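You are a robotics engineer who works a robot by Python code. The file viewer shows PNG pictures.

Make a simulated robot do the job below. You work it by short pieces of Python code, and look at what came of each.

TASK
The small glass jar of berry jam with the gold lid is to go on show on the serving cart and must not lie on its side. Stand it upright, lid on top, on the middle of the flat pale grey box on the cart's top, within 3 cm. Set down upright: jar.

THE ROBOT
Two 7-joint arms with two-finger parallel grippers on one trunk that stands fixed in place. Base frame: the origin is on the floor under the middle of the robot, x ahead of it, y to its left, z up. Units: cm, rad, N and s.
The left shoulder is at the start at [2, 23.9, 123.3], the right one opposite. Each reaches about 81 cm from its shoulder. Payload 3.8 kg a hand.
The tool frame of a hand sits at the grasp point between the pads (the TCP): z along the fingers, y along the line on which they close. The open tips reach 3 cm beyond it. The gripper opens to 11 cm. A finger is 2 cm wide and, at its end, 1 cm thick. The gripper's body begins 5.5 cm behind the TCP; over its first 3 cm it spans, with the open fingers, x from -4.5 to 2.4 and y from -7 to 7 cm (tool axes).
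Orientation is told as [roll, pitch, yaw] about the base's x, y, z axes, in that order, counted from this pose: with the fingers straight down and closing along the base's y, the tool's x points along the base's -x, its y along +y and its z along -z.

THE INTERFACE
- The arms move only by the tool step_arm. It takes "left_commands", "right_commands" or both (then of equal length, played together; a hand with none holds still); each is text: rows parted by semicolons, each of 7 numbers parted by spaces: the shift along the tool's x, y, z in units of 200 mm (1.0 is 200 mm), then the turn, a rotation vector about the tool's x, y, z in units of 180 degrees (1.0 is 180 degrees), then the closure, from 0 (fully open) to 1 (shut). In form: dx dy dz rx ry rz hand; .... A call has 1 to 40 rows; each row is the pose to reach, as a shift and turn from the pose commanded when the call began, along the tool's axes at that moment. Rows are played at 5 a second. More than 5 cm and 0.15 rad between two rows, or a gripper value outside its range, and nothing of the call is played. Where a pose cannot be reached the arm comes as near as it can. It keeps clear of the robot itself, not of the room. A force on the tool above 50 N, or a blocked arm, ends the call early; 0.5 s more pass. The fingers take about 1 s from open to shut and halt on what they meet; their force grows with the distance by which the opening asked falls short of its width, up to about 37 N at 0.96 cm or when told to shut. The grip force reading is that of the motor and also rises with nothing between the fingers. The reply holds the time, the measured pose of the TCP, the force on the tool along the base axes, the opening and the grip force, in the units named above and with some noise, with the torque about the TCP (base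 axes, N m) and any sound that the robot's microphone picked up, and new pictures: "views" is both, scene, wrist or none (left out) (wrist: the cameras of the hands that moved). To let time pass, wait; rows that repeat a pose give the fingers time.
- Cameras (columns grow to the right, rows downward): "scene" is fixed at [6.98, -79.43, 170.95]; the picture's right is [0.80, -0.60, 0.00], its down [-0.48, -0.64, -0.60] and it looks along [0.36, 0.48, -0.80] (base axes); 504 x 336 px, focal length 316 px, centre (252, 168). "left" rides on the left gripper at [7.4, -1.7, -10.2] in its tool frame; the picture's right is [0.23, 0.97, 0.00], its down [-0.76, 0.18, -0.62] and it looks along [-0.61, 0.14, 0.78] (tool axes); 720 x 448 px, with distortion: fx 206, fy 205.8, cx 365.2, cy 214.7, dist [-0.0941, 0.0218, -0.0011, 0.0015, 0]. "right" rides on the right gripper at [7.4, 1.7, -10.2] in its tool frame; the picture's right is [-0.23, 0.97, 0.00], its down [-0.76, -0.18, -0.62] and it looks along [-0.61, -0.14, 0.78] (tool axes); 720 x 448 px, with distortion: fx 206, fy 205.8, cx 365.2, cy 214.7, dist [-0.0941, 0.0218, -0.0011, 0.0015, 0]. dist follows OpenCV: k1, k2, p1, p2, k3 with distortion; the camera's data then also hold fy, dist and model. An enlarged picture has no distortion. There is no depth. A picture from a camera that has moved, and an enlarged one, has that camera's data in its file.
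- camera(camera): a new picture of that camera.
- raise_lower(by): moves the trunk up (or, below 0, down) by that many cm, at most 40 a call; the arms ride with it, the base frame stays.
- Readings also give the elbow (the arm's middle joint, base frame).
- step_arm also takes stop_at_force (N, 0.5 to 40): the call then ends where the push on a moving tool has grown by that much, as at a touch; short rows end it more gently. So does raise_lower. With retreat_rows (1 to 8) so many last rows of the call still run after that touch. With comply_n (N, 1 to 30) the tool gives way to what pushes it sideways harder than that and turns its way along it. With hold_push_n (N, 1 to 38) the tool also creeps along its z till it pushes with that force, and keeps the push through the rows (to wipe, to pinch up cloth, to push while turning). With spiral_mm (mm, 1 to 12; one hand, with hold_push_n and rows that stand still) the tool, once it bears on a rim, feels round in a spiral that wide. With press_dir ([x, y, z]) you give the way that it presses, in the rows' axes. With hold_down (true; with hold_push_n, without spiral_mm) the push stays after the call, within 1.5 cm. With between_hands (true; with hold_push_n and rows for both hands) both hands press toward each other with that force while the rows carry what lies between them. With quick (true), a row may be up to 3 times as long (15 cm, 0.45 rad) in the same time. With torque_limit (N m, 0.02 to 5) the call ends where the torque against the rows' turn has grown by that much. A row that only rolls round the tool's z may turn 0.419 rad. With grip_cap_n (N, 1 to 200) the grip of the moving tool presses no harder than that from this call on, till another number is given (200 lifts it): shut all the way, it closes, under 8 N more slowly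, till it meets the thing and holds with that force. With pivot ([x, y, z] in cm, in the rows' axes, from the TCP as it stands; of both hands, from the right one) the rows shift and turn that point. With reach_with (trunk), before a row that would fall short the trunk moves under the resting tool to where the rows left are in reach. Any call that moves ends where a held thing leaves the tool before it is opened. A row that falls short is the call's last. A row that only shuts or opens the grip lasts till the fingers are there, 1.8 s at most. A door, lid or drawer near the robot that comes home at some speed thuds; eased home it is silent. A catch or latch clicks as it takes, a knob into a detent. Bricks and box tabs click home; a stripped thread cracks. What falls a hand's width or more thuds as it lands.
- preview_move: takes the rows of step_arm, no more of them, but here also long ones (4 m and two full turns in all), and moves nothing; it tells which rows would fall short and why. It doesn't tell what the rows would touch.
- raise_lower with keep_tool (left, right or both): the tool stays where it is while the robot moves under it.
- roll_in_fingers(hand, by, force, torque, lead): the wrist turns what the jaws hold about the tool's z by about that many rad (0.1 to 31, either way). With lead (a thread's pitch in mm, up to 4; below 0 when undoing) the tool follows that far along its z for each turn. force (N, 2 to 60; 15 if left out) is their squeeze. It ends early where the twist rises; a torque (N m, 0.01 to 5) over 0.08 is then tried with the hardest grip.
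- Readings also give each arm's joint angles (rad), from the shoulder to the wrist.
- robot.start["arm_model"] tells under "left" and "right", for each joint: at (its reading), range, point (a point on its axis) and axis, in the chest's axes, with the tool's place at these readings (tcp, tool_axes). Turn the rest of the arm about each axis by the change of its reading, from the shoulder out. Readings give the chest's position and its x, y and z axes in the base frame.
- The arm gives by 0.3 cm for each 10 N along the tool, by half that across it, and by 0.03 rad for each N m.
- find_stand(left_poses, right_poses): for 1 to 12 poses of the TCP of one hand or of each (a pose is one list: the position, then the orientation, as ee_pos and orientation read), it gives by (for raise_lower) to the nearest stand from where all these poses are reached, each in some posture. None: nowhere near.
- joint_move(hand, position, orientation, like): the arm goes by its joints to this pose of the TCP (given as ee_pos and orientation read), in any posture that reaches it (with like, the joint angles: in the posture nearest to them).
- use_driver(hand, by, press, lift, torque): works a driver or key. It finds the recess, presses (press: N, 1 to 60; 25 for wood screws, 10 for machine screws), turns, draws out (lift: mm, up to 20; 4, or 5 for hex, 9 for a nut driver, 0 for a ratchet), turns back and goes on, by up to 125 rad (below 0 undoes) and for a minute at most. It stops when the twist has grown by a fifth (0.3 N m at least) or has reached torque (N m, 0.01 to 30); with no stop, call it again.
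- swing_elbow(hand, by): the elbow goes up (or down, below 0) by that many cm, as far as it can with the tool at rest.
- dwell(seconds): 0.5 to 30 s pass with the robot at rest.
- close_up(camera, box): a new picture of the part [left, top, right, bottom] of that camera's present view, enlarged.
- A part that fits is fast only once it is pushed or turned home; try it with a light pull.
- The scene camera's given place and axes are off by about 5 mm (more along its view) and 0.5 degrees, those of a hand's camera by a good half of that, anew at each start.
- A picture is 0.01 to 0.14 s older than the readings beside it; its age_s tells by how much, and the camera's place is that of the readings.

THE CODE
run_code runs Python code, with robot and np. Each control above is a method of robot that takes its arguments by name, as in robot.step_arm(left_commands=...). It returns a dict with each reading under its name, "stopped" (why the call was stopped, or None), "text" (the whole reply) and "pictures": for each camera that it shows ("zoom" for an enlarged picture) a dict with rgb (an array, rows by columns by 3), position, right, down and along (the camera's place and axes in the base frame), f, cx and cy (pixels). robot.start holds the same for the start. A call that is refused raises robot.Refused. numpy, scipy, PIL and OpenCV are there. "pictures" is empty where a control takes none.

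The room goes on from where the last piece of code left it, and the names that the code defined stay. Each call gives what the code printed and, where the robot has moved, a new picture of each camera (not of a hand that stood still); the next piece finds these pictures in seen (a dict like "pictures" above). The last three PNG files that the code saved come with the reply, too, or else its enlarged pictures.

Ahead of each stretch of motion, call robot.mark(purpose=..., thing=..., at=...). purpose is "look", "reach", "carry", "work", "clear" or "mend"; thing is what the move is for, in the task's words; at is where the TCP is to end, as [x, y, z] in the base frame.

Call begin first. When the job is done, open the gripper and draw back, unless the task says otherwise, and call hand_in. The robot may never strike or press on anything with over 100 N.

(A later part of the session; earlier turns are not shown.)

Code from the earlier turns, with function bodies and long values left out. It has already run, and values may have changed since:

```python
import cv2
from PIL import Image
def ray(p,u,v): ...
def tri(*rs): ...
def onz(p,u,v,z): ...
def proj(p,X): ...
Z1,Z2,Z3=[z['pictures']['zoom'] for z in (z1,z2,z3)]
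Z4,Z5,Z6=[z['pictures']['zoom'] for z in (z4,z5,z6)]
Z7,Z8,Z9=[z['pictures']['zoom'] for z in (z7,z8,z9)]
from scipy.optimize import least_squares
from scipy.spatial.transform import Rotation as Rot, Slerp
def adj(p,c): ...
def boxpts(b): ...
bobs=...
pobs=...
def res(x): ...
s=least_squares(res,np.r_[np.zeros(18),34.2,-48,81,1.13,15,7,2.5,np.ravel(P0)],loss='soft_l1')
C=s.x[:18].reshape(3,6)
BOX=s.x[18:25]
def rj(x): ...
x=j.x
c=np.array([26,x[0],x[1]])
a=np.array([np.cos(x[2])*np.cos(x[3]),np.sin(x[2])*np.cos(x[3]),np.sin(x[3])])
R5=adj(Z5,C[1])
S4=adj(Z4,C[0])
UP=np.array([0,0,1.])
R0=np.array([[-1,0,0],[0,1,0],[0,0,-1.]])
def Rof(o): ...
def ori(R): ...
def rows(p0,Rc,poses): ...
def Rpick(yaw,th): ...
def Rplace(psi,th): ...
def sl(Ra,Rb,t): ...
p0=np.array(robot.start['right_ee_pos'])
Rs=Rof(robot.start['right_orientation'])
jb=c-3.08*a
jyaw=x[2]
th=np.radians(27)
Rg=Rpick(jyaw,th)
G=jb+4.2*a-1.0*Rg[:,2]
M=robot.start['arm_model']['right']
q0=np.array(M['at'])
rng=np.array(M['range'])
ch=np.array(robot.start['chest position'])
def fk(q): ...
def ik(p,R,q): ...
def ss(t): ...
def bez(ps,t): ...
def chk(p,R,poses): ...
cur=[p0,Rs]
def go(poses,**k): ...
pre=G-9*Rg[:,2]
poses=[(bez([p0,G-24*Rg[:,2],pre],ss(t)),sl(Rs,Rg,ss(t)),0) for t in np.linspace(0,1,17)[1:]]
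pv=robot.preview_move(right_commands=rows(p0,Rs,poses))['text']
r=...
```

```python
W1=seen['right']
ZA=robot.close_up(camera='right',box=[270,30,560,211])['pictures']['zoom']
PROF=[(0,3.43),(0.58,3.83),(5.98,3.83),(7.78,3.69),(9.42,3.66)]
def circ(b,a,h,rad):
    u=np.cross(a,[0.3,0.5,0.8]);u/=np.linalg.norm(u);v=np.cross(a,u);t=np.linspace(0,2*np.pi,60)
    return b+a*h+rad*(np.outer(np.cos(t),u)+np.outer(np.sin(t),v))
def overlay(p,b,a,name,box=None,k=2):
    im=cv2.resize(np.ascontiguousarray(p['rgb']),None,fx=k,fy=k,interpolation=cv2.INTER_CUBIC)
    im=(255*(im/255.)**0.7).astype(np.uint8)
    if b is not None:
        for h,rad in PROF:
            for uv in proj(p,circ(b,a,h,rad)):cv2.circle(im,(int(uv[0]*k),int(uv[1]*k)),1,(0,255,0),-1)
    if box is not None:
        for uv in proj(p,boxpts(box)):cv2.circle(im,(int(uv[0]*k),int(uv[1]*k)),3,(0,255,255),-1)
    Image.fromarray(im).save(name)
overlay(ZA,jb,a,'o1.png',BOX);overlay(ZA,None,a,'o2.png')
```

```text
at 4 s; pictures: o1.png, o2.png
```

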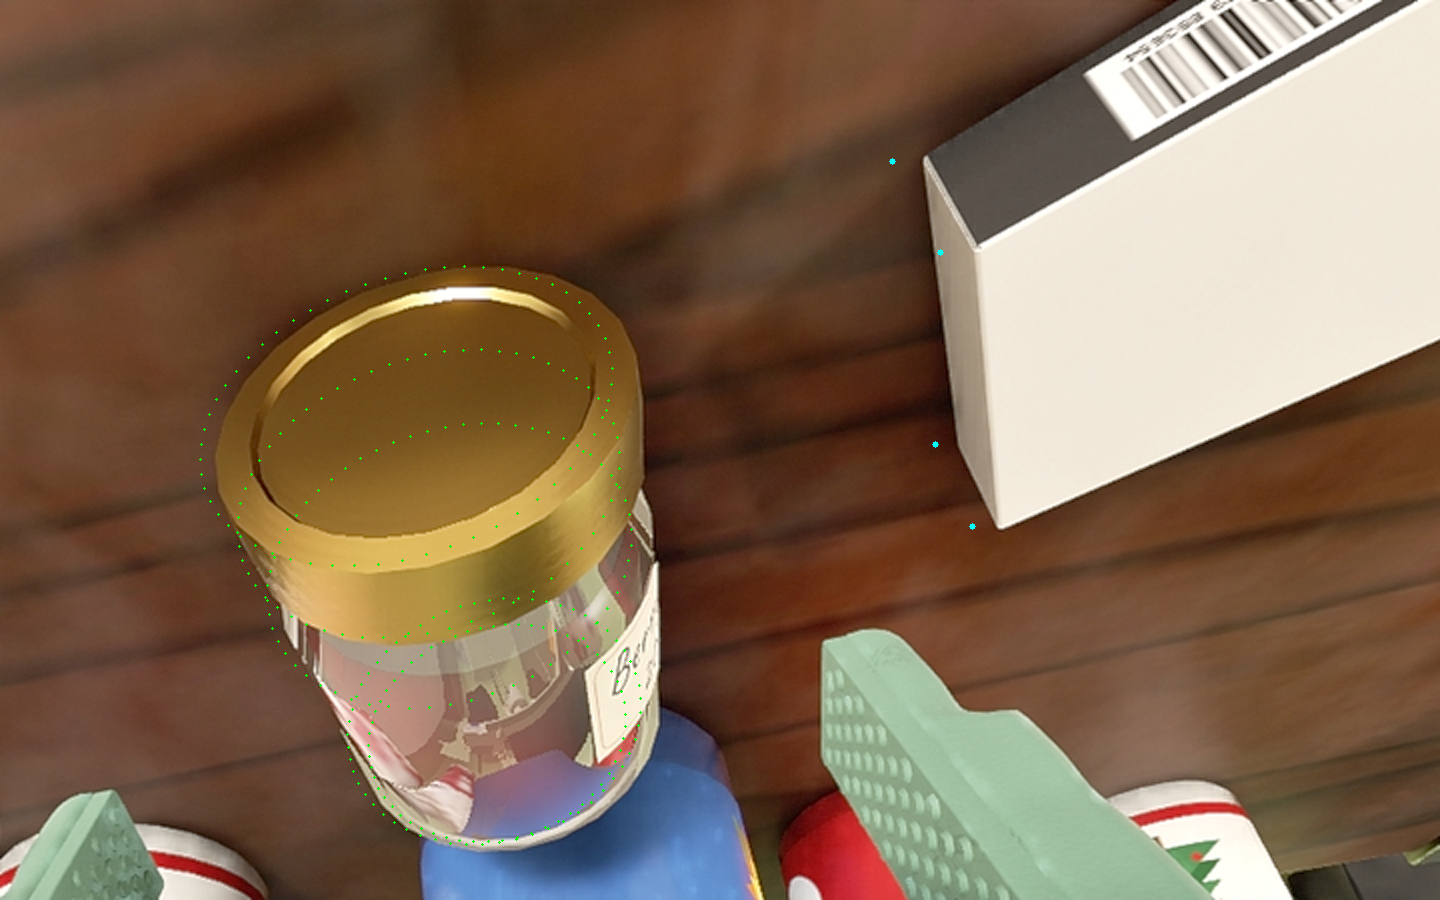

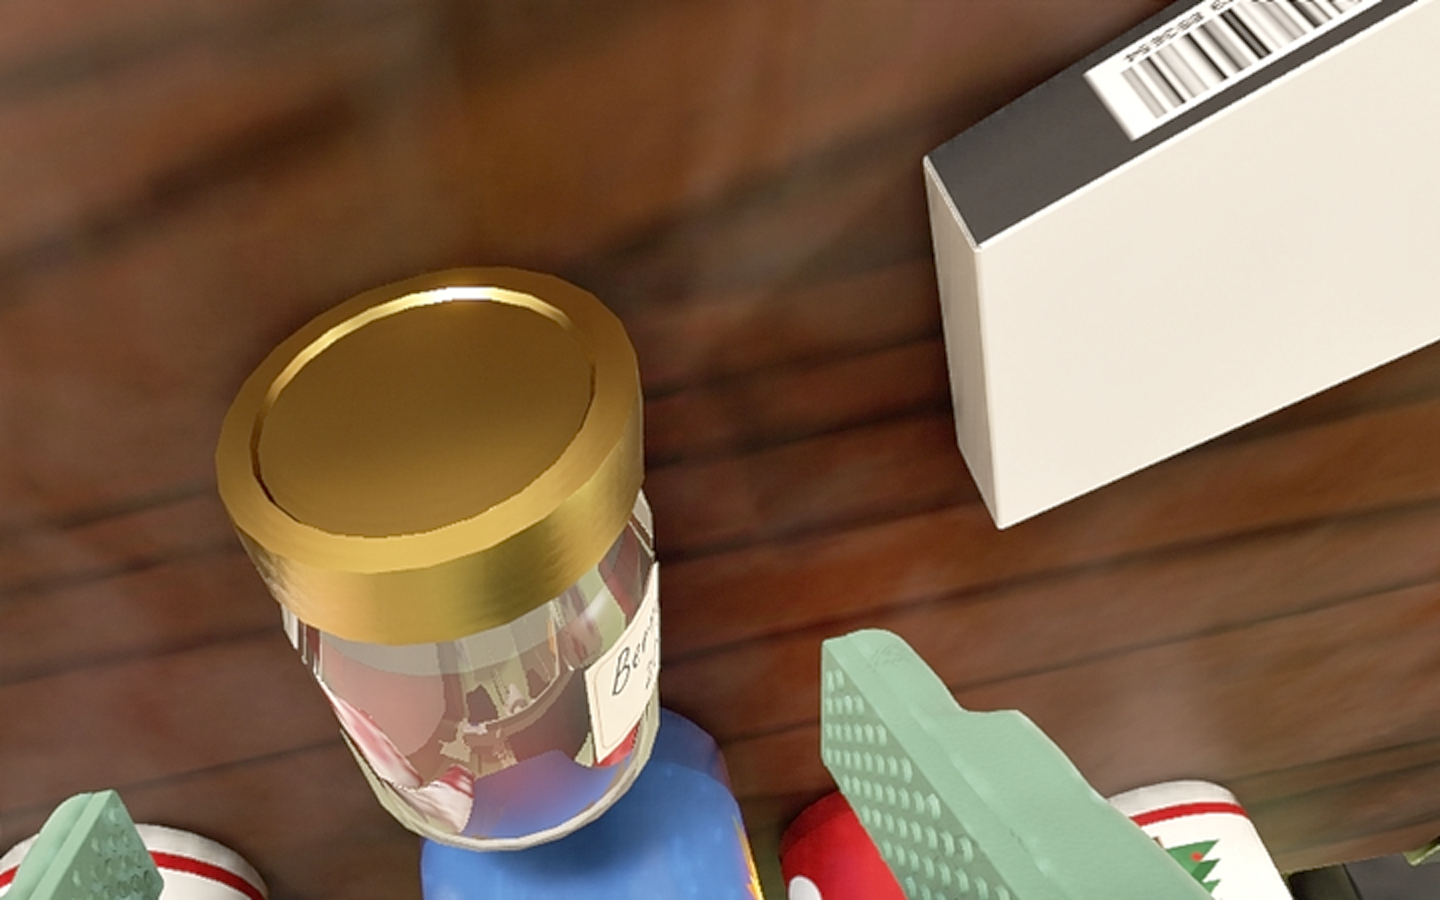

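```python
def adjc(p,c):
    A=np.stack([p['right'],p['down'],p['along']],1)
    return adj(p,np.r_[A@c[:3],A@c[3:]])
bobs2=[o for o in bobs if not(o[1] is Z3 and o[2]==1)]+[(1,ZA,0,(978/2,247/2)),(1,ZA,3,(1001/2,529/2)),(1,ZA,4,(925/2,156/2)),(1,ZA,7,(958/2,443/2))]
pobs2=[list(o) for o in pobs];pobs2[0].append((1,ZA,(586/2,671/2)));pobs2[1].append((1,ZA,(595/2,765/2)))
sil2=[(0,Z7,(447,166)),(0,Z7,(680,201)),(0,Z7,(402,527)),(0,Z7,(645,565)),(1,Z8,(524,308)),(1,Z8,(477,585)),(1,Z8,(949,525)),(1,Z8,(885,760)),(1,ZA,(290,642)),(1,ZA,(375,800)),(1,ZA,(653,520)),(1,ZA,(660,715))]
rim=[(1,ZA,uv) for uv in [(216,460),(232,402),(275,345),(340,298),(420,271),(480,266),(560,279),(610,312),(228,512),(300,566),(370,573),(450,560),(540,516),(600,455),(633,360)]]+[(1,Z8,uv) for uv in [(580,116),(700,148),(850,228),(965,315)]]+[(0,Z7,(296,153)),(0,Z7,(251,497))]
def axis(y,p):return np.array([np.cos(y)*np.cos(p),np.sin(y)*np.cos(p),np.sin(p)])
def dcirc(p,uv,b,a,h,rad):
    Q=proj(p,circ(b,a,h,rad));A=Q[:-1];B=Q[1:];t=np.clip(((uv-A)*(B-A)).sum(1)/((B-A)**2).sum(1),0,1)
    return np.linalg.norm(A+(B-A)*t[:,None]-uv,axis=1).min()
def res2(x):
    C=x[:18].reshape(3,6);B=boxpts(x[18:25]);J=x[25:32];P=x[32:].reshape(-1,3);r=[]
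    for i,(sp,sr) in enumerate([(.55,.0087),(.3,.005),(.3,.005)]):r+=list(C[i,:3]/sp)+list(C[i,3:]/sr)
    for c,p,k,uv in bobs2:r+=list((proj(adjc(p,C[c]),B[k])[0]-uv)/1.0)
    for j,o in enumerate(pobs2):
        for c,p,uv in o:r+=list((proj(adjc(p,C[c]),P[j])[0]-uv)/(1 if j<2 else 2))
    a=axis(J[3],J[4])
    for c,p,uv in sil2:
        o,d=ray(adjc(p,C[c]),uv[0]/2,uv[1]/2);n=np.cross(a,d);n/=np.linalg.norm(n);r.append((abs((o-J[:3])@n)-J[5])/0.07)
    for c,p,uv in rim:r.append(dcirc(adjc(p,C[c]),np.array(uv)/2,J[:3],a,9.42,J[6])/1.5)
    return np.array(r)
s2=least_squares(res2,np.r_[np.zeros(18),BOX,jb,jyaw,0,3.83,3.66,s.x[25:]],loss='soft_l1',x_scale='jac',max_nfev=60)
C2=s2.x[:18].reshape(3,6);BOX=s2.x[18:25];J=s2.x[25:32]
print(C2[:,:3],np.degrees(C2[:,3:]));print(BOX,J,np.degrees(J[3:5]));print(np.abs(res2(s2.x)).max())
overlay(adjc(ZA,C2[1]),J[:3],axis(*J[3:5]),'o1.png',BOX)
```

```text
[[ 0.45  0.14  0.77]
 [ 0.11  0.04  0.19]
 [-0.02  0.09 -0.14]] [[ 0.38  0.36 -0.1 ]
 [ 0.05  0.08  0.06]
 [-0.13 -0.16 -0.06]]
[ 35.05 -47.9   81.55   1.12  14.94   6.93   2.7 ] [ 28.48 -66.05  82.42   2.36  -0.01   3.8    3.6 ] [135.19  -0.46]
1.5853283406870275
at 4 s; pictures: o1.png
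```

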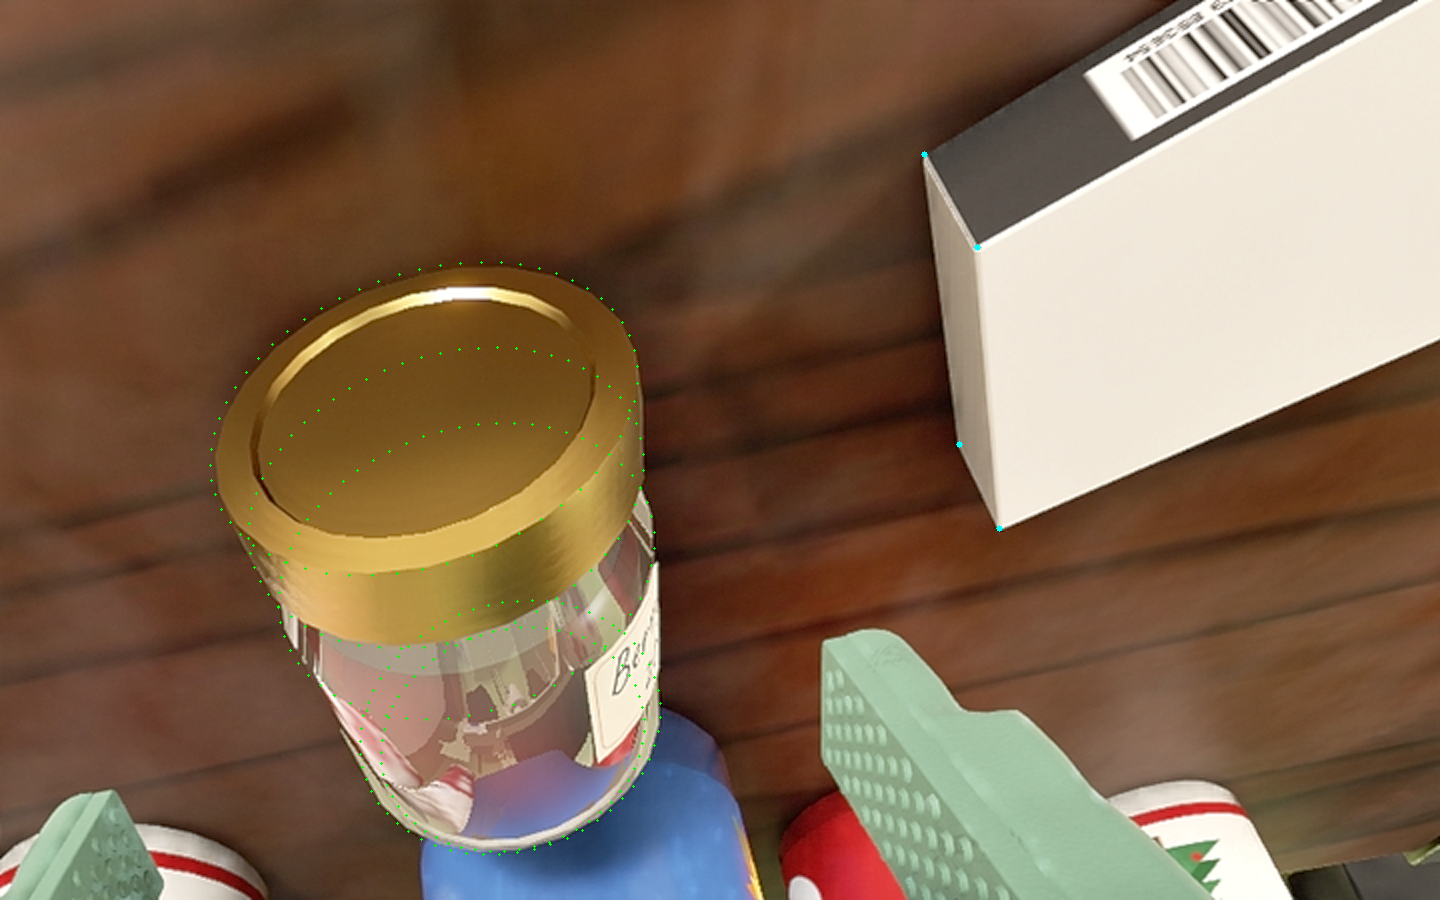

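```python
jb=J[:3].copy();a=axis(J[3],0)
Rg=Rpick(J[3],th);G=jb+4.2*a-1.0*Rg[:,2]+[0,0,0.05]
cur[0]=0.7*np.array(r['right_ee_pos'])+0.3*cur[0]
pa,Ra=cur
poses=[(pa+(G-pa)*ss(t),sl(Ra,Rg,ss(t)),0.1*t) for t in np.linspace(0,1,8)[1:]]+[(G,Rg,1.0)]
print(G,chk(pa,Ra,poses))
robot.mark(purpose='reach',thing='small glass jar of berry jam',at=[round(float(v),1) for v in G])
r=go(poses,grip_cap_n=30)
```

```text
[ 25.17 -62.77  83.36] [np.float64(1.7953722689579346), 0.0016841193352244562]
clock: 6.8
left_ee_pos: [42.17, -1.27, 122.23]
left_orientation: [0.0, 0.001, 0.0]
left_ft_force: [-0.2, -0.4, 0.4]
left_wrist_torque: [-0.03, 0.02, 0.0]
left_finger_gap: 11.01
left_gripper_force: 0.0
left_joint angles: [1.691, 0.103, -1.154, 1.435, 1.639, -2.011, 1.374]
left_elbow: [33.85, 24.59, 128.37]
right_ee_pos: [25.26, -62.68, 83.27]
right_orientation: [0.001, -0.469, -0.787]
right_ft_force: [0.8, 0.2, 0.0]
right_wrist_torque: [0.02, 0.0, -0.06]
right_finger_gap: 7.21
right_gripper_force: 29.8
right_joint angles: [0.85, 1.705, -1.759, 1.785, 0.625, -0.513, 1.611]
right_elbow: [0.52, -56.38, 123.99]
right joints allow a turn about the tool's z of: [1.571, -6.283]
trunk travel left (down, up): [-33.0, 24.0]
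chest position: [0.05, 0.03, 123.39]
chest axes: [[1.0, 0.0, 0.0], [0.0, 1.0, 0.0], [0.0, 0.0, 1.0]]
at 7 s; pictures: scene, right
```

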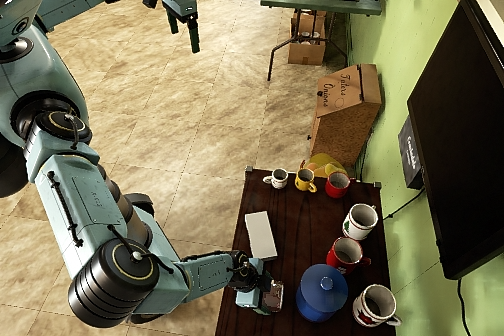

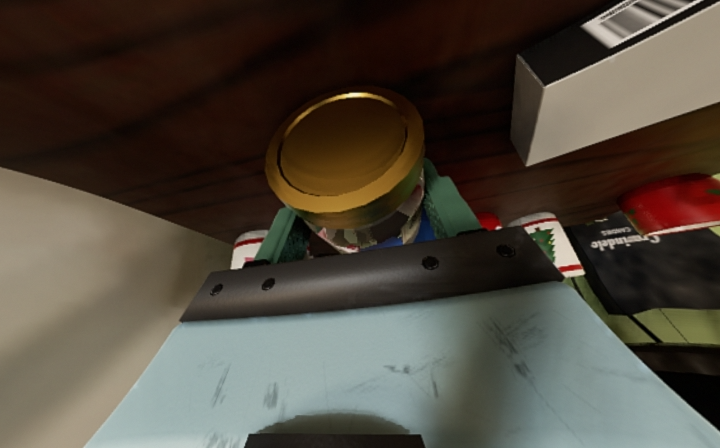

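```python
W2=seen['right'];rg=r
Gm=np.array(r['right_ee_pos']);Rm=Rof(r['right_orientation'])
jb_t=Rm.T@(jb-Gm);jb_t[1]=0;a_t=Rm.T@axis(J[3],J[4]*0.5);a_t[1]=0;a_t/=np.linalg.norm(a_t)
print(jb_t,a_t,np.degrees(np.arcsin(-a_t[2])))
overlay(adjc(W2,C2[1]),Gm+Rm@jb_t,Rm@a_t,'o1.png',BOX)
can=s2.x[32:].reshape(-1,3)[2];print('canister',can)
jar_t=np.vstack([circ(jb_t,a_t,h,rad) for h,rad in PROF])
hand_t=np.array([[x_,y_,z_] for x_ in(-4.5,2.4) for y_ in(-7,0,7) for z_ in(-5.5,-8.5,-12)]+[[x_,y_,3] for x_ in(-1,1) for y_ in(-5,5)]+[[x_,y_,-19] for x_ in(-5,5) for y_ in(-6,6)]+[[10,1.7,-10]])
def clear(p,R):
    o=[]
    for T in(jar_t,hand_t):
        Q=p+T@R.T
        dc=np.hypot(np.maximum(np.linalg.norm(Q[:,:2]-can[:2],axis=1)-6.3,0),np.maximum(Q[:,2]-can[2],0)).min()
        u=np.array([np.cos(BOX[3]),np.sin(BOX[3]),0]);v=np.cross(UP,u);D=Q-BOX[:3]
        db=np.sqrt(np.maximum(abs(D@u)-7.5,0)**2+np.maximum(abs(D@v)-3.5,0)**2+np.maximum(D[:,2],0)**2).min()
        o+=[dc,db,Q[:,2].min()-78.7]
    return np.array(o)
def carry(psi,n=26):
    Rp=Rplace(np.radians(psi),np.arcsin(-a_t[2]));P=BOX[:3]-Rp@jb_t
    pa,Ra=cur;E=P+[0,0,2.0]
    return P,Rp,[(bez([pa,pa+[-1,1,13],E+[-1,-1.5,8],E],ss(t)),sl(Ra,Rp,ss((t-0.1)/0.86)),1.0) for t in np.linspace(0,1,n+1)[1:]]
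for psi in(30,45,55):
    P,Rp,poses=carry(psi,27)
    print(psi,P,chk(*cur,poses),robot.preview_move(right_commands=rows(*cur,poses+[(P-[0,0,1],Rp,1),(P-6*Rp[:,2],Rp,0),(P-12*Rp[:,2]+[0,0,4],Rp,0)]))['text'])
P,Rp,poses=carry(45,27)
for p,R,g in poses[::2]:print(p,clear(p,R))
```

```text
[-3.77  0.    2.87] [ 0.89  0.   -0.45] 26.63996454313199
canister [ 35.49 -71.81  95.46]
30 [ 34.29 -48.34  86.2 ] [np.float64(1.355567228390741), 0.14564789938137654] right hand would fall short: row 22, 23, 24, 25, 26, 27, 28, 29 (row 22: joint 3, 5 at its end (1 is at the shoulder); short by 0.4 cm and 0.035 rad; another posture of the arm reaches the last pose; with reach_with the robot looks for a place from which the rows are in reach)
45 [ 34.43 -48.52  86.2 ] [np.float64(1.3500388847643618), 0.1355335994954298] right hand would fall short: row 22, 23, 24, 25, 26, 27, 28, 29 (row 22: joint 3, 5 at its end (1 is at the shoulder); short by 0.8 cm and 0.07 rad; another posture of the arm reaches the last pose; with reach_with the robot looks for a place from which the rows are in reach)
55 [ 34.55 -48.61  86.2 ] [np.float64(1.3490222574052202), 0.12924982689436051] right hand would fall short: row 21, 22, 23, 24, 25, 26, 27, 28, 29, 30 (row 21: joint 5 at its end (1 is at the shoulder); short by 0.6 cm and 0.07 rad; another posture of the arm reaches the last pose; with reach_with the robot looks for a place from which the rows are in reach)
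[ 25.16 -62.76  83.51] [2.73 5.7  0.1  5.88 5.61 1.69]
[ 25.11 -62.63  84.65] [2.86 5.85 1.24 6.02 5.51 2.82]
[ 25.14 -62.25  86.56] [3.04 6.12 3.05 6.07 5.49 4.55]
[ 25.44 -61.47  88.79] [3.18 6.58 4.98 5.93 6.22 6.43]
[ 26.14 -60.19  90.91] [3.46 7.19 6.71 6.01 7.7  8.16]
[ 27.25 -58.44  92.56] [4.09 7.45 7.99 6.33 9.47 9.57]
[ 28.67 -56.37  93.53] [ 5.24  6.48  8.72  6.64  8.99 10.25]
[ 30.21 -54.22  93.73] [ 6.92  5.93  8.77  5.92  7.84 10.39]
[ 31.67 -52.24  93.22] [ 8.86  5.52  8.37  5.13  7.5  10.17]
[ 32.86 -50.64  92.17] [10.66  4.81  7.65  3.9   6.97  9.66]
[ 33.69 -49.53  90.84] [12.14  3.93  6.78  2.99  6.24  8.97]
[ 34.17 -48.89  89.54] [13.16  3.05  5.9   3.75  5.47  8.23]
[ 34.38 -48.59  88.57] [13.68  2.34  5.18  4.26  4.81  7.59]
[ 34.43 -48.52  88.2 ] [13.78  2.    4.85  4.35  4.48  7.26]
at 7 s; pictures: scene, o1.png
```

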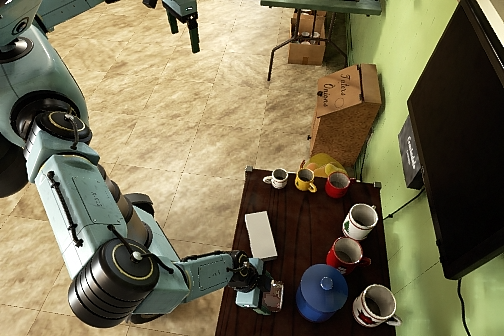

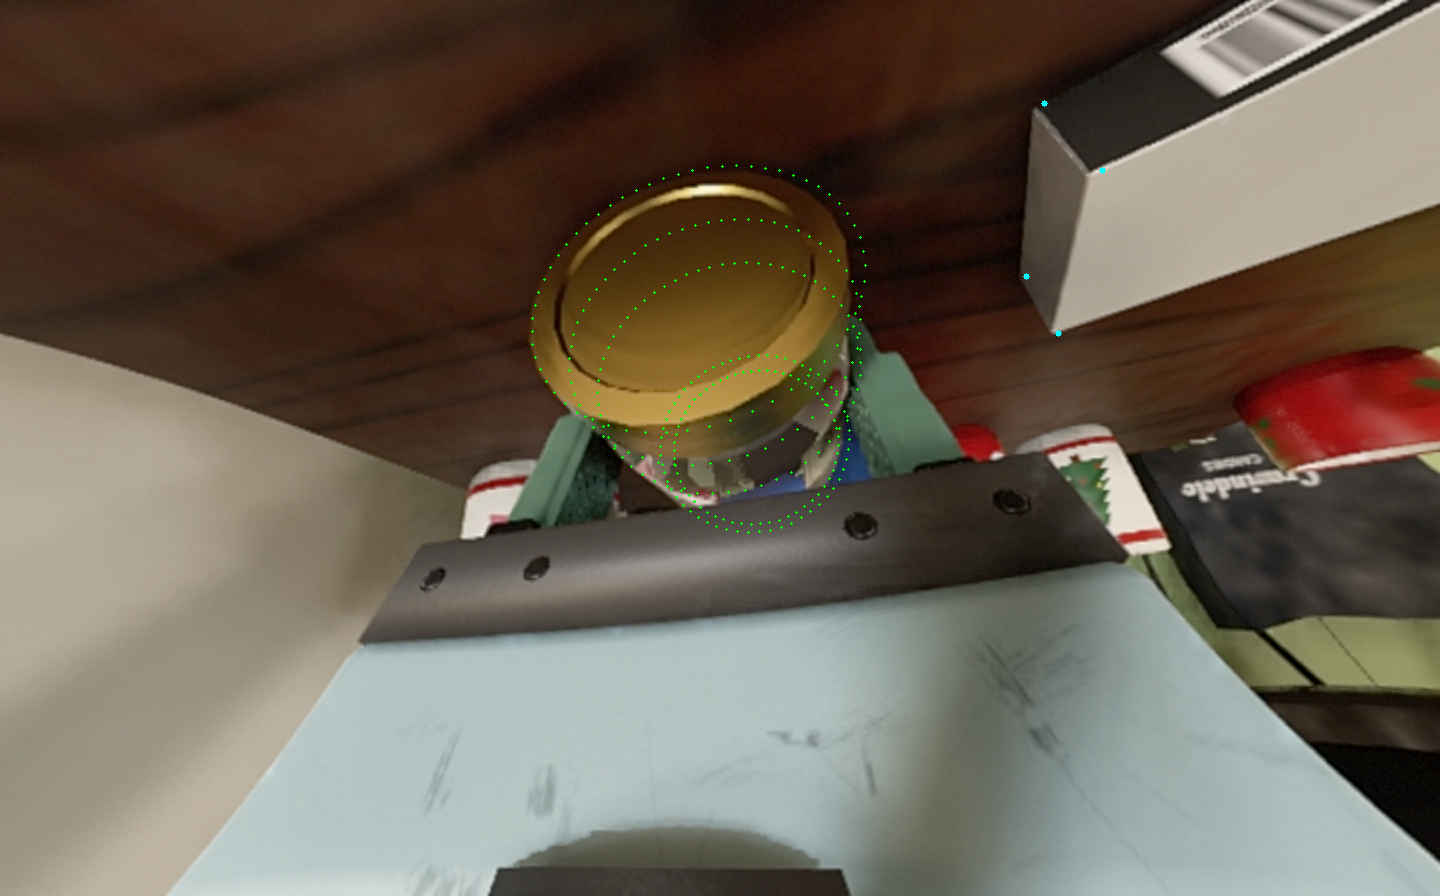

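```python
qg=np.array(rg['right_joint angles'])
def carry2(psi,lead,n=32):
    Rp=Rplace(np.radians(psi),np.arcsin(-a_t[2]));P=BOX[:3]-Rp@jb_t
    pa,Ra=cur;E=P+[0,0,2.0]
    za,zb=Ra[:,2],Rp[:,2];w=np.cross(za,zb);w=w/np.linalg.norm(w)*np.arccos(za@zb)
    tw=Rot.from_matrix((Rot.from_rotvec(w).as_matrix()@Ra).T@Rp).as_rotvec()
    out=[]
    for t in np.linspace(0,1,n+1)[1:]:
        s_=ss((t-0.08)/0.9);s1=s_+lead*s_*(1-s_)
        out.append((bez([pa,pa+[-1,1,13],E+[-1,-1.5,8],E],ss(t)),Rot.from_rotvec(w*s1).as_matrix()@Ra@Rot.from_rotvec(tw*s_).as_matrix(),1.0))
    return P,Rp,out
for psi in(-10,0,10,20,30):
    P,Rp,poses=carry2(psi,0,34)
    ext=[(P-[0,0,1],Rp,1),(P-6*Rp[:,2],Rp,0),(P-12*Rp[:,2]+[0,0,4],Rp,0)]
    print(psi,chk(*cur,poses),robot.preview_move(right_commands=rows(*cur,poses+ext))['text'])
    print('  clear',np.min([clear(p,R) for p,R,g in poses[4:]],0))
    q=qg.copy()
    for i,(p,R,g) in enumerate(poses+ext):
        q,e=ik(p,R,q)
        if i%4==1 or i>33:print('  ',i,q,round(e,2),fk(q)[2][3])
```

```text
-10 [np.float64(1.1036785647539458), 0.13642530375933934] right hand would fall short: row 24, 25, 26, 27, 28, 29, 30, 31, 32, 33, 34, 35, 36, 37 (row 24: joint 2, 3 at its end (1 is at the shoulder); short by 0.8 cm and 0.105 rad; another posture of the arm reaches the last pose; with reach_with the robot looks for a place from which the rows are in reach)
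  clear [2.91 2.   2.09 5.84 4.41 3.55]
   1 [ 0.85  1.71 -1.75  1.79  0.63 -0.52  1.6 ] 0.0 [  0.43 -56.17 124.08]
   5 [ 0.88  1.78 -1.73  1.87  0.66 -0.54  1.63] 0.0 [ -1.23 -55.99 125.49]
   9 [ 0.99  1.87 -1.76  1.98  0.63 -0.55  1.92] 0.0 [ -3.95 -55.49 126.68]
   13 [ 1.2   1.94 -1.87  2.1   0.53 -0.58  2.38] 0.0 [ -6.58 -54.95 125.81]
   17 [ 1.51  1.97 -2.11  2.18  0.36 -0.61  2.96] 0.0 [ -8.09 -54.58 122.49]
   21 [ 2.22  2.26 -2.56  2.2   0.41 -0.71  3.  ] 0.0 [-11.81 -49.73 109.73]
   25 [ 2.45  2.57 -2.57  2.16  0.63 -0.69  2.93] 2.1 [-12.71 -42.76 101.63]
   29 [ 2.44  2.57 -2.57  2.07  0.84 -0.54  3.  ] 4.38 [-13.03 -42.76 101.85]
   33 [ 2.43  2.57 -2.57  2.04  0.93 -0.5   3.  ] 5.17 [-13.17 -42.76 101.96]
   34 [ 2.42  2.57 -2.57  2.01  0.96 -0.5   2.98] 6.91 [-13.42 -42.76 102.14]
   35 [ 2.22  2.57 -2.57  2.1   0.96 -0.32  3.  ] 4.18 [-17.27 -42.76 105.57]
   36 [ 1.88  2.57 -2.41  2.29  1.09 -0.16  3.  ] 4.38 [-21.97 -43.07 113.29]
0 [np.float64(1.0954126901684789), 0.13091632846861004] right hand would fall short: row 26, 27, 28, 29, 30, 31, 32, 33, 34, 35, 36 (row 26: joint 2, 3 at its end (1 is at the shoulder); short by 0.6 cm and 0.052 rad; another posture of the arm reaches the last pose; with reach_with the robot looks for a place from which the rows are in reach)
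  clear [2.92 2.   2.09 5.96 4.41 3.54]
   1 [ 0.85  1.71 -1.75  1.79  0.63 -0.52  1.6 ] 0.0 [  0.43 -56.17 124.08]
   5 [ 0.87  1.78 -1.73  1.87  0.67 -0.53  1.62] 0.0 [ -1.25 -55.98 125.53]
   9 [ 0.97  1.88 -1.75  1.97  0.67 -0.52  1.86] 0.0 [ -3.98 -55.46 126.86]
   13 [ 1.17  1.95 -1.85  2.07  0.62 -0.5   2.27] 0.0 [ -6.71 -54.88 126.19]
   17 [ 1.48  1.98 -2.08  2.14  0.51 -0.49  2.77] 0.0 [ -8.58 -54.42 122.85]
   21 [ 2.01  2.13 -2.47  2.15  0.52 -0.5   3.  ] 0.0 [-10.93 -52.2  114.67]
   25 [ 2.48  2.57 -2.57  2.09  0.87 -0.66  2.63] 0.45 [-12.15 -42.76 101.27]
   29 [ 2.46  2.57 -2.57  2.03  1.09 -0.56  2.7 ] 2.57 [-12.55 -42.76 101.53]
   33 [ 2.45  2.57 -2.57  2.    1.18 -0.53  2.69] 3.35 [-12.61 -42.76 101.57]
   34 [ 2.46  2.57 -2.57  1.93  1.31 -0.54  2.55] 5.26 [-12.46 -42.76 101.47]
   35 [ 2.24  2.57 -2.57  2.08  1.21 -0.35  2.7 ] 1.21 [-16.87 -42.76 105.14]
   36 [ 1.91  2.57 -2.37  2.29  1.26 -0.24  2.79] 0.0 [-21.72 -43.14 112.85]
10 [np.float64(1.0880564715829186), 0.1255412962176626] right hand would fall short: row 26, 27, 28, 29, 30, 31, 32, 33, 34, 35, 36 (row 26: joint 3, 7 at its end (1 is at the shoulder); short by 0.5 cm and 0.052 rad; another posture of the arm reaches the last pose; with reach_with the robot looks for a place from which the rows are in reach)
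  clear [2.93 2.   2.1  6.01 4.41 3.54]
   1 [ 0.85  1.71 -1.75  1.79  0.63 -0.52  1.6 ] 0.0 [  0.43 -56.17 124.08]
   5 [ 0.87  1.78 -1.72  1.86  0.68 -0.53  1.61] 0.0 [ -1.25 -55.98 125.56]
   9 [ 0.95  1.88 -1.73  1.96  0.73 -0.49  1.8 ] 0.0 [ -3.94 -55.45 127.06]
   13 [ 1.12  1.95 -1.8   2.04  0.75 -0.43  2.13] 0.0 [ -6.51 -54.88 126.78]
   17 [ 1.39  1.98 -2.    2.09  0.71 -0.37  2.55] 0.0 [ -8.2  -54.55 124.  ]
   21 [ 1.76  2.01 -2.32  2.09  0.67 -0.3   2.93] 0.0 [ -9.1  -53.95 119.18]
   25 [ 2.03  2.08 -2.57  2.02  0.87 -0.18  3.  ] 0.56 [ -9.58 -52.83 114.84]
   29 [ 1.67  1.74 -2.57  1.93  1.73  0.37  2.6 ] 0.0 [ -1.57 -55.89 120.52]
   33 [ 1.59  1.67 -2.57  1.89  1.67  0.48  2.78] 0.0 [  0.57 -56.09 120.85]
   34 [ 1.44  1.52 -2.57  1.81  1.7   0.66  2.83] 0.0 [  5.03 -55.95 120.46]
   35 [ 1.36  1.8  -2.4   1.96  1.48  0.51  2.88] 0.0 [ -3.8  -55.67 122.39]
   36 [ 0.59  1.99 -1.8   2.14  1.42  0.7   3.  ] 0.1 [ -4.33 -54.46 131.73]
20 [np.float64(1.081854048878956), 0.12028464621001986] right hand would fall short: row 30, 32, 33, 34, 35, 36, 37 (row 30: joint 7 at its end (1 is at the shoulder); short by 0.3 cm and 0.035 rad; another posture of the arm reaches the last pose; with reach_with the robot looks for a place from which the rows are in reach)
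  clear [2.94 2.   2.1  6.03 4.41 3.53]
   1 [ 0.85  1.71 -1.75  1.79  0.63 -0.52  1.6 ] 0.0 [  0.43 -56.17 124.08]
   5 [ 0.87  1.78 -1.72  1.86  0.7  -0.52  1.59] 0.0 [ -1.25 -55.98 125.59]
   9 [ 0.93  1.88 -1.7   1.94  0.8  -0.46  1.72] 0.0 [ -3.82 -55.44 127.28]
   13 [ 1.03  1.94 -1.74  2.01  0.91 -0.37  1.95] 0.0 [ -5.96 -54.93 127.58]
   17 [ 1.19  1.95 -1.85  2.04  1.   -0.25  2.27] 0.0 [ -6.84 -54.87 126.  ]
   21 [ 1.38  1.9  -2.06  2.01  1.1  -0.09  2.56] 0.0 [ -6.16 -55.16 123.51]
   25 [ 1.31  1.79 -2.13  1.93  1.2   0.19  2.84] 0.0 [ -2.63 -55.88 122.98]
   29 [ 0.09  1.67 -1.13  1.85  1.38  0.53  3.  ] 0.36 [  3.26 -56.2  123.85]
   33 [-0.92  1.81 -0.32  1.83  1.57  0.78  3.  ] 1.02 [  9.06 -55.4  125.14]
   34 [-1.15  1.72 -0.05  1.77  1.51  0.72  3.  ] 1.32 [  7.47 -55.75 122.55]
   35 [-0.85  1.89 -0.59  1.87  1.57  1.01  3.  ] 1.41 [ 10.03 -55.   127.08]
   36 [-0.7   2.09 -0.99  2.03  1.57  1.29  3.  ] 2.47 [ 12.27 -53.04 132.92]
30 [np.float64(1.0770152231084762), 0.11513403976542991] right hand would fall short: row 28, 29, 30, 31, 32, 33, 34, 35, 36 (row 28: joint 3, 5 at its end (1 is at the shoulder); short by 0.6 cm and 0.052 rad; another posture of the arm reaches the last pose; with reach_with the robot looks for a place from which the rows are in reach)
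  clear [2.95 2.   2.1  6.05 4.41 3.53]
   1 [ 0.85  1.71 -1.75  1.79  0.63 -0.52  1.6 ] 0.0 [  0.43 -56.17 124.08]
   5 [ 0.86  1.78 -1.71  1.86  0.71 -0.52  1.57] 0.0 [ -1.24 -55.98 125.62]
   9 [ 0.9   1.88 -1.68  1.93  0.88 -0.44  1.63] 0.0 [ -3.63 -55.45 127.5 ]
   13 [ 0.93  1.94 -1.65  1.98  1.14 -0.32  1.72] 0.0 [ -5.14 -55.   128.44]
   17 [ 0.97  1.93 -1.69  1.98  1.6  -0.18  1.68] 0.01 [ -5.13 -55.1  127.82]
   21 [ 1.45  1.9  -2.08  1.94  2.19 -0.22  1.4 ] 0.0 [ -6.07 -55.18 122.89]
   25 [ 1.94  1.93 -2.52  1.83  2.55 -0.32  1.29] 0.0 [ -6.09 -54.66 117.69]
   29 [ 1.94  1.9  -2.57  1.8   2.86 -0.38  1.22] 2.32 [ -5.38 -54.87 117.85]
   33 [ 1.94  1.91 -2.57  1.8   2.86 -0.41  1.29] 3.54 [ -5.63 -54.79 117.73]
   34 [ 1.9   1.89 -2.57  1.8   2.86 -0.38  1.28] 5.91 [ -5.34 -54.94 118.19]
   35 [ 1.95  2.03 -2.57  1.72  2.86 -0.57  1.2 ] 1.25 [ -8.88 -53.49 116.29]
   36 [ 1.71  2.16 -2.24  1.78  2.79 -0.72  1.3 ] 0.0 [-13.37 -52.02 119.28]
at 7 s; pictures: scene
```

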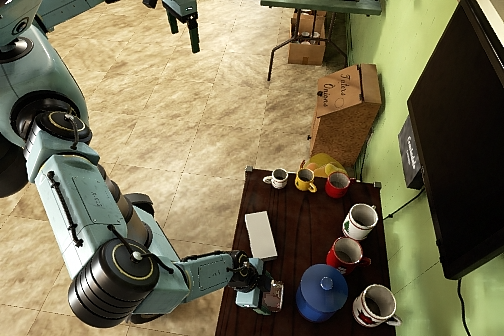

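```python
def ike(p,R,q,ez):
    def f(x):
        P,Q,pts=fk(x);return np.r_[P-p,30*Rot.from_matrix(Q@R.T).as_rotvec(),0.5*(pts[3,2]-ez),0.05*(x-q)]
    s=least_squares(f,np.clip(q,rng[:,0]+1e-3,rng[:,1]-1e-3),bounds=(rng[:,0],rng[:,1]));return s.x,np.linalg.norm(s.fun[:7])
q=qg.copy();QS={}
for ez in np.arange(123,99,-1.):
    q,e=ike(Gm,Rm,q,ez);QS[int(ez)]=q.copy()
    if ez%3==0:print('grasp',ez,q,round(e,2),fk(q)[2][3])
for psi in(20,30,40):
    P,Rp,_=carry(psi);q=np.array([-0.13,1.,-0.36,1.18,2.4,-1.0,1.12])
    for ez in(100,104,108,112,116):
        q,e=ike(P,Rp,q,ez);print(psi,ez,q,round(e,2),fk(q)[2][3])
for psi in(30,40):
    P,Rp,_=carry(psi);pa,Ra=cur
    for nm,poses in [('orig',[(pa+[0,0,6],Ra,1)]+[((pa+[0,0,8])*(1-t)+(P+[0,0,6])*t,sl(Ra,Rp,t),1) for t in np.linspace(0,1,21)[1:]]),
                     ('low',[(bez([pa,pa+[-1,1,6],P+[-4,-6,3],P+[0,0,2]],ss(t)),sl(Ra,Rp,ss((t-0.08)/0.9)),1) for t in np.linspace(0,1,29)[1:]]),
                     ('late',[(bez([pa,pa+[-1,1,10],P+[0,0,6],P+[0,0,2]],ss(t*1.4)),sl(Ra,Rp,ss((t-0.2)/0.8)),1) for t in np.linspace(0,1,33)[1:]])]:
        print(psi,nm,robot.preview_move(right_commands=rows(*cur,poses+[(P-[0,0,1],Rp,1),(P-6*Rp[:,2],Rp,0)]))['text'][:170])
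```

```text
grasp 123.0 [ 1.14  1.71 -2.01  1.78  0.65 -0.54  1.54] 0.0 [ -0.17 -56.14 123.  ]
grasp 120.0 [ 1.75  1.81 -2.49  1.78  0.72 -0.64  1.33] 0.0 [ -3.21 -55.61 120.  ]
grasp 117.0 [ 1.94  1.9  -2.57  1.79  0.75 -0.72  1.17] 0.57 [ -5.46 -54.83 117.76]
grasp 114.0 [ 2.09  2.04 -2.57  1.81  0.78 -0.82  1.  ] 1.31 [ -8.03 -53.38 114.76]
grasp 111.0 [ 2.25  2.18 -2.57  1.81  0.76 -0.94  0.82] 1.43 [ -9.6  -51.25 110.67]
grasp 108.0 [ 2.39  2.28 -2.57  1.8   0.72 -1.03  0.71] 1.04 [ -9.75 -49.31 107.22]
grasp 105.0 [ 2.49  2.36 -2.57  1.79  0.67 -1.09  0.63] 0.35 [ -9.24 -47.7  104.62]
grasp 102.0 [ 2.58  2.45 -2.54  1.78  0.61 -1.17  0.53] 0.0 [ -8.6  -45.71 102.  ]
20 100 [-0.55  0.6   0.5   1.73  1.72 -0.72  1.98] 0.0 [ -9.13 -43.26 100.  ]
20 104 [-0.65  0.77  0.39  1.73  1.95 -0.52  1.89] 0.0 [ -9.32 -47.16 104.  ]
20 108 [-0.74  0.94  0.3   1.73  2.32 -0.36  1.65] 0.0 [ -8.28 -50.4  108.  ]
20 112 [-0.82  1.09  0.23  1.74  2.86 -0.27  1.21] 0.28 [ -6.51 -52.74 111.53]
20 116 [-0.87  1.13  0.26  1.76  2.86 -0.25  1.24] 1.96 [ -6.26 -53.26 112.71]
30 100 [-0.47  0.64  0.51  1.62  1.83 -0.92  1.8 ] 0.0 [ -7.05 -44.32 100.  ]
30 104 [-0.58  0.81  0.39  1.62  2.08 -0.73  1.7 ] 0.0 [ -7.43 -47.99 104.  ]
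30 108 [-0.67  0.98  0.28  1.62  2.39 -0.59  1.52] 0.0 [ -6.56 -51.01 108.  ]
30 112 [-0.75  1.15  0.17  1.62  2.83 -0.49  1.2 ] 0.0 [ -4.58 -53.42 112.  ]
30 116 [-0.81  1.18  0.19  1.65  2.86 -0.47  1.2 ] 1.61 [ -4.31 -53.93 113.24]
40 100 [-0.38  0.68  0.49  1.49  1.88 -1.13  1.68] 0.0 [ -4.47 -45.28 100.  ]
40 104 [-0.49  0.85  0.35  1.49  2.13 -0.95  1.58] 0.0 [ -5.02 -48.81 104.  ]
40 108 [-0.57  1.02  0.21  1.49  2.42 -0.8   1.42] 0.0 [ -4.28 -51.63 108.  ]
40 112 [-0.62  1.19  0.06  1.49  2.77 -0.71  1.19] 0.0 [ -2.39 -53.83 112.  ]
40 116 [-0.67  1.25  0.05  1.52  2.86 -0.68  1.15] 1.36 [ -1.84 -54.47 113.62]
30 orig right hand would fall short: row 22, 23 (row 22: joint 3, 5 at its end (1 is at the shoulder); short by 7.0 cm and 0.035 rad; another posture of the arm reaches the last 
30 low right hand would fall short: row 22, 23, 24, 25, 26, 27, 28, 29, 30 (row 22: joint 3, 5 at its end (1 is at the shoulder); short by 0.6 cm and 0.07 rad; another posture o
30 late right hand would fall short: row 26, 27, 28, 29, 30, 31, 32, 33, 34 (row 26: joint 3, 5 at its end (1 is at the shoulder); short by 0.2 cm and 0.105 rad; another posture 
40 orig right hand would fall short: row 21, 22, 23 (row 21: joint 3, 5 at its end (1 is at the shoulder); short by 0.7 cm and 0.087 rad; another posture of the arm reaches the l
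40 low right hand would fall short: row 22, 23, 24, 25, 26, 27, 28, 29, 30 (row 22: joint 3, 5 at its end (1 is at the shoulder); short by 0.9 cm and 0.087 rad; another posture 
40 late right hand would fall short: row 25, 26, 27, 28, 29, 30, 31, 32, 33, 34 (row 25: joint 5 at its end (1 is at the shoulder); short by 0.0 cm and 0.087 rad; another posture
at 7 s; pictures: scene
```

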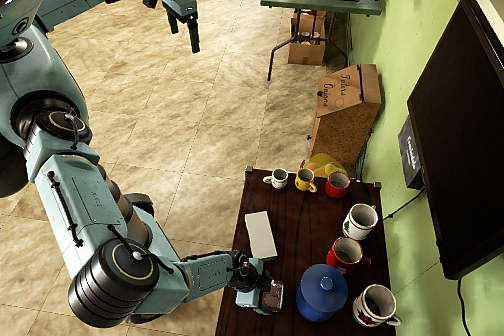

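```python
for lift,psi,ez,hh in[([0,1.5,10],30,108,4),([0,1.5,10],35,110,4),([0,1.5,10],25,106,4)]:
    L=cur[0]+lift;ql=qg.copy()
    for t in np.linspace(0,1,6):ql,e=ik(cur[0]+np.array(lift)*t,cur[1],ql)
    P,Rp,_=carry(psi);qe,e=ike(P+[0,0,hh],Rp,np.array([-0.5,.9,0.3,1.6,2.1,-0.7,1.6]),ez)
    qn,_=ik(P,Rp,qe);qr,_=ik(P-10*Rp[:,2]+[0,0,2],Rp,qn)
    print(psi,ql,qe,round(e,2),'place',qn,'retreat',qr)
    for t in np.linspace(0,1,11):
        p,R,pts=fk(ql+(qe-ql)*t);print('  ',p,clear(p,R),'axis',R@a_t,'elbow',pts[3])
print(robot.find_stand(right_poses=[[*map(float,P),*map(float,ori(Rp))]])['text'])
```

```text
30 [ 0.86  1.93 -1.53  2.02  0.91 -0.69  1.33] [-0.73  0.93  0.45  1.73  2.18 -0.64  1.75] 0.0 place [-0.62  0.87  0.35  1.62  2.17 -0.68  1.65] retreat [-0.93  0.78  0.77  1.74  2.22 -0.89  1.68]
   [ 25.17 -61.27  93.36] [ 3.77  9.98  9.95  7.08  9.67 11.53] axis [-0.71  0.7  -0.01] elbow [ -4.3  -55.1  128.96]
   [ 29.43 -57.64  92.62] [ 3.72  6.95  8.98  6.07  8.49 10.25] axis [-0.69  0.72  0.06] elbow [ -0.9  -55.76 127.92]
   [ 32.87 -53.22  91.47] [6.92 4.64 7.49 7.08 6.05 8.56] axis [-0.66  0.73  0.16] elbow [  1.89 -56.11 126.04]
   [ 35.43 -48.54  90.28] [11.62  3.11  5.96 10.01  4.12  6.96] axis [-0.62  0.73  0.29] elbow [  3.88 -56.17 123.51]
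   [ 37.19 -44.18  89.38] [16.24  1.91  4.76 13.38  2.97  5.81] axis [-0.55  0.71  0.44] elbow [  4.93 -55.97 120.57]
   [ 38.31 -40.71  88.9 ] [20.02  1.28  4.11 15.3   2.23  5.08] axis [-0.45  0.67  0.59] elbow [  4.98 -55.54 117.46]
   [ 38.92 -38.6   88.83] [22.39  1.83  3.95 15.98  2.96  5.09] axis [-0.34  0.58  0.74] elbow [  4.02 -54.91 114.45]
   [ 39.04 -38.23  89.02] [23.02  2.45  4.27 12.73  4.76  5.71] axis [-0.23  0.46  0.86] elbow [  2.09 -54.08 111.79]
   [ 38.52 -39.78  89.32] [21.73  2.56  4.92  9.57  5.29  6.7 ] axis [-0.12  0.31  0.94] elbow [ -0.69 -53.06 109.7 ]
   [ 37.07 -43.24  89.67] [18.55  2.92  5.76  8.34  5.18  7.89] axis [-0.04  0.15  0.99] elbow [ -4.16 -51.86 108.38]
   [ 34.29 -48.34  90.2 ] [13.78  4.    6.85  7.67  6.41  9.26] axis [-0. -0.  1.] elbow [ -8.12 -50.46 108.  ]
35 [ 0.86  1.93 -1.53  2.02  0.91 -0.69  1.33] [-0.75  1.03  0.4   1.67  2.37 -0.68  1.59] 0.0 place [-0.61  0.97  0.27  1.56  2.35 -0.72  1.51] retreat [-0.95  0.89  0.73  1.64  2.35 -0.94  1.55]
   [ 25.17 -61.27  93.36] [ 3.77  9.98  9.95  7.08  9.67 11.53] axis [-0.71  0.7  -0.01] elbow [ -4.3  -55.1  128.96]
   [ 28.83 -58.17  92.6 ] [ 3.62  7.17  8.93  6.15  8.39 10.29] axis [-0.68  0.73  0.07] elbow [ -1.1  -55.71 128.15]
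   [ 31.86 -54.3   91.41] [6.05 4.57 7.38 6.87 6.74 8.62] axis [-0.65  0.74  0.18] elbow [  1.56 -56.06 126.56]
   [ 34.16 -50.11  90.14] [10.03  2.91  5.76  9.1   4.14  6.99] axis [-0.59  0.74  0.31] elbow [  3.51 -56.17 124.34]
   [ 35.78 -46.08  89.09] [14.21  1.58  4.43 12.21  2.86  5.71] axis [-0.52  0.72  0.45] elbow [  4.62 -56.08 121.72]
   [ 36.85 -42.73  88.45] [17.82  0.76  3.61 14.14  1.97  4.81] axis [-0.43  0.67  0.6 ] elbow [  4.81 -55.79 118.92]
   [ 37.47 -40.51  88.24] [20.32  0.52  3.32 14.45  1.98  4.67] axis [-0.32  0.59  0.75] elbow [  4.08 -55.35 116.17]
   [ 37.7  -39.82  88.39] [21.29  1.12  3.62 11.25  3.1   5.2 ] axis [-0.2   0.46  0.86] elbow [  2.46 -54.74 113.71]
   [ 37.43 -40.9   88.79] [20.53  1.72  4.37  8.16  4.08  6.24] axis [-0.1   0.32  0.94] elbow [  0.04 -53.99 111.74]
   [ 36.42 -43.81  89.36] [17.97  2.6   5.44  6.85  4.85  7.6 ] axis [-0.03  0.15  0.99] elbow [ -3.03 -53.09 110.45]
   [ 34.33 -48.4   90.2 ] [13.78  4.    6.85  6.54  6.42  9.26] axis [0. 0. 1.] elbow [ -6.59 -52.04 110.  ]
25 [ 0.86  1.93 -1.53  2.02  0.91 -0.69  1.33] [-0.71  0.83  0.49  1.79  1.98 -0.62  1.92] 0.0 place [-0.61  0.77  0.41  1.68  1.99 -0.65  1.8 ] retreat [-0.9   0.68  0.79  1.83  2.07 -0.85  1.8 ]
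   [ 25.17 -61.27  93.36] [ 3.77  9.98  9.95  7.08  9.67 11.53] axis [-0.71  0.7  -0.01] elbow [ -4.3  -55.1  128.96]
   [ 29.99 -57.14  92.65] [ 3.87  6.77  9.04  6.05  8.58 10.22] axis [-0.7   0.71  0.05] elbow [ -0.71 -55.81 127.69]
   [ 33.81 -52.19  91.54] [7.85 4.79 7.62 7.42 5.71 8.53] axis [-0.68  0.72  0.15] elbow [  2.21 -56.15 125.54]
   [ 36.6  -47.06  90.48] [13.19  3.37  6.21 11.04  4.16  7.01] axis [-0.63  0.72  0.27] elbow [  4.25 -56.14 122.7 ]
   [ 38.48 -42.4   89.76] [18.2   2.35  5.2  14.66  3.19  6.04] axis [-0.57  0.71  0.42] elbow [  5.26 -55.82 119.45]
   [ 39.65 -38.83  89.48] [22.1   2.42  4.74 16.61  2.82  5.5 ] axis [-0.48  0.66  0.58] elbow [  5.19 -55.23 116.05]
   [ 40.26 -36.85  89.56] [24.34  3.6   4.71 17.53  5.21  5.68] axis [-0.37  0.58  0.73] elbow [  4.03 -54.38 112.79]
   [ 40.3  -36.79  89.79] [24.62  4.03  5.06 14.23  6.68  6.37] axis [-0.25  0.46  0.85] elbow [  1.84 -53.3  109.93]
   [ 39.56 -38.8   89.97] [22.83  3.55  5.58 11.    6.85  7.29] axis [-0.13  0.32  0.94] elbow [ -1.24 -51.99 107.71]
   [ 37.69 -42.74  90.04] [19.05  3.33  6.14  9.83  5.81  8.25] axis [-0.05  0.15  0.99] elbow [ -5.05 -50.45 106.35]
   [ 34.26 -48.27  90.2 ] [13.79  4.    6.85  8.58  6.41  9.26] axis [-0. -0.  1.] elbow [ -9.34 -48.68 106.  ]
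by: 0.0
at 7 s; pictures: scene
```

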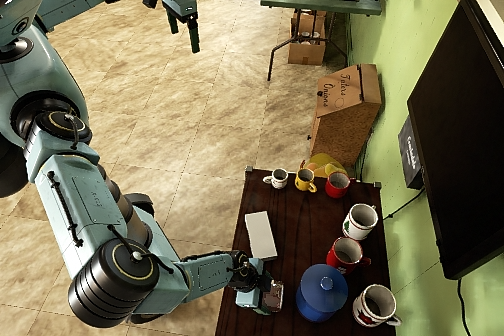

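```python
import time,itertools
def carry3(psi,c1,c2,t1,n=32,hh=2.5,t0=0.08):
    Rp=Rplace(np.radians(psi),np.arcsin(-a_t[2]));P=BOX[:3]-Rp@jb_t
    pa,Ra=cur;E=P+[0,0,hh]
    return P,Rp,[(bez([pa,pa+c1,E+c2,E],ss(t)),sl(Ra,Rp,ss((t-t0)/(t1-t0))),1.0) for t in np.linspace(0,1,n+1)[1:]]
T0=time.time();OK=[]
for psi,c2,t1 in itertools.product((35,45),([4,0,5],[8,0,5],[8,4,5],[12,2,5],[8,-4,5]),(0.9,1.0)):
    P,Rp,poses=carry3(psi,[-1,2,12],c2,t1)
    ext=[(P-[0,0,1],Rp,1),(P-6*Rp[:,2],Rp,0),(P-11*Rp[:,2]+[0,0,4],Rp,0)]
    tx=robot.preview_move(right_commands=rows(*cur,poses+ext))['text']
    pp=np.array([cur[0]]+[p for p,_,_ in poses])
    print(psi,c2,t1,'len',round(np.linalg.norm(np.diff(pp,axis=0),axis=1).sum(),1),np.min([clear(p,R) for p,R,g in poses[5:]],0),tx[:45],tx[tx.find('('):][:30] if '(' in tx else '')
    if time.time()-T0>80:break
print(time.time()-T0)
```

```text
35 [4, 0, 5] 0.9 len 24.4 [3.09 2.5  2.75 3.53 4.92 4.19] right hand would fall short: row 24, 25, 26,  (row 24: joint 3, 5 at its end
35 [4, 0, 5] 1.0 len 24.4 [3.13 2.5  2.79 3.99 4.92 4.25] right hand would fall short: row 26, 27, 28,  (row 26: joint 3, 5 at its end
35 [8, 0, 5] 0.9 len 26.0 [3.03 2.5  2.75 2.97 4.92 4.19] right hand would fall short: row 24, 25, 26,  (row 24: joint 3, 5 at its end
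35 [8, 0, 5] 1.0 len 26.0 [3.06 2.5  2.79 3.61 4.92 4.25] right hand would fall short: row 26, 27, 28,  (row 26: joint 3, 5 at its end
35 [8, 4, 5] 0.9 len 26.7 [3.1  2.5  2.75 4.43 4.92 4.19] right hand would fall short: row 24, 25, 26,  (row 24: joint 3, 5 at its end
35 [8, 4, 5] 1.0 len 26.7 [3.13 2.5  2.79 4.87 4.92 4.25] right hand would fall short: row 26, 27, 28,  (row 26: joint 3, 5 at its end
35 [12, 2, 5] 0.9 len 28.3 [2.97 2.5  2.75 3.4  4.92 4.19] right hand would fall short: row 23, 24, 25,  (row 23: joint 3, 5 at its end
35 [12, 2, 5] 1.0 len 28.3 [3.03 2.5  2.79 4.03 4.92 4.25] right hand would fall short: row 25, 26, 27,  (row 25: joint 3, 5 at its end
35 [8, -4, 5] 0.9 len 25.9 [2.65 2.5  2.75 1.76 4.92 4.19] right hand would fall short: row 24, 25, 26,  (row 24: joint 3, 5 at its end
35 [8, -4, 5] 1.0 len 25.9 [2.75 2.5  2.79 2.39 4.92 4.25] right hand would fall short: row 26, 27, 28,  (row 26: joint 3, 5 at its end
45 [4, 0, 5] 0.9 len 24.4 [3.08 2.5  2.73 2.35 4.98 4.22] right hand would fall short: row 24, 25, 26,  (row 24: joint 3, 5 at its end
45 [4, 0, 5] 1.0 len 24.4 [3.12 2.5  2.78 3.   4.98 4.27] right hand would fall short: row 26, 27, 28,  (row 26: joint 3, 5 at its end
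45 [8, 0, 5] 0.9 len 25.9 [3.02 2.5  2.73 2.04 4.98 4.22] right hand would fall short: row 23, 24, 25,  (row 23: joint 3, 5 at its end
45 [8, 0, 5] 1.0 len 25.9 [3.05 2.5  2.78 2.75 4.98 4.27] right hand would fall short: row 25, 26, 27,  (row 25: joint 5 at its end (1
45 [8, 4, 5] 0.9 len 26.7 [3.09 2.5  2.73 3.23 4.98 4.22] right hand would fall short: row 23, 24, 25,  (row 23: joint 5 at its end (1
45 [8, 4, 5] 1.0 len 26.7 [3.12 2.5  2.78 3.21 4.98 4.27] right hand would fall short: row 25, 26, 27,  (row 25: joint 5 at its end (1
45 [12, 2, 5] 0.9 len 28.3 [2.95 2.5  2.73 2.05 4.98 4.22] every row is in reach 
45 [12, 2, 5] 1.0 len 28.3 [3.02 2.5  2.78 2.49 4.98 4.27] every row is in reach 
45 [8, -4, 5] 0.9 len 25.9 [2.63 2.5  2.73 0.55 4.98 4.22] right hand would fall short: row 23, 24, 25,  (row 23: joint 5 at its end (1
45 [8, -4, 5] 1.0 len 25.9 [2.71 2.5  2.78 1.69 4.98 4.27] right hand would fall short: row 25, 26, 27,  (row 25: joint 5 at its end (1
23.21444320678711
at 7 s; pictures: scene
```

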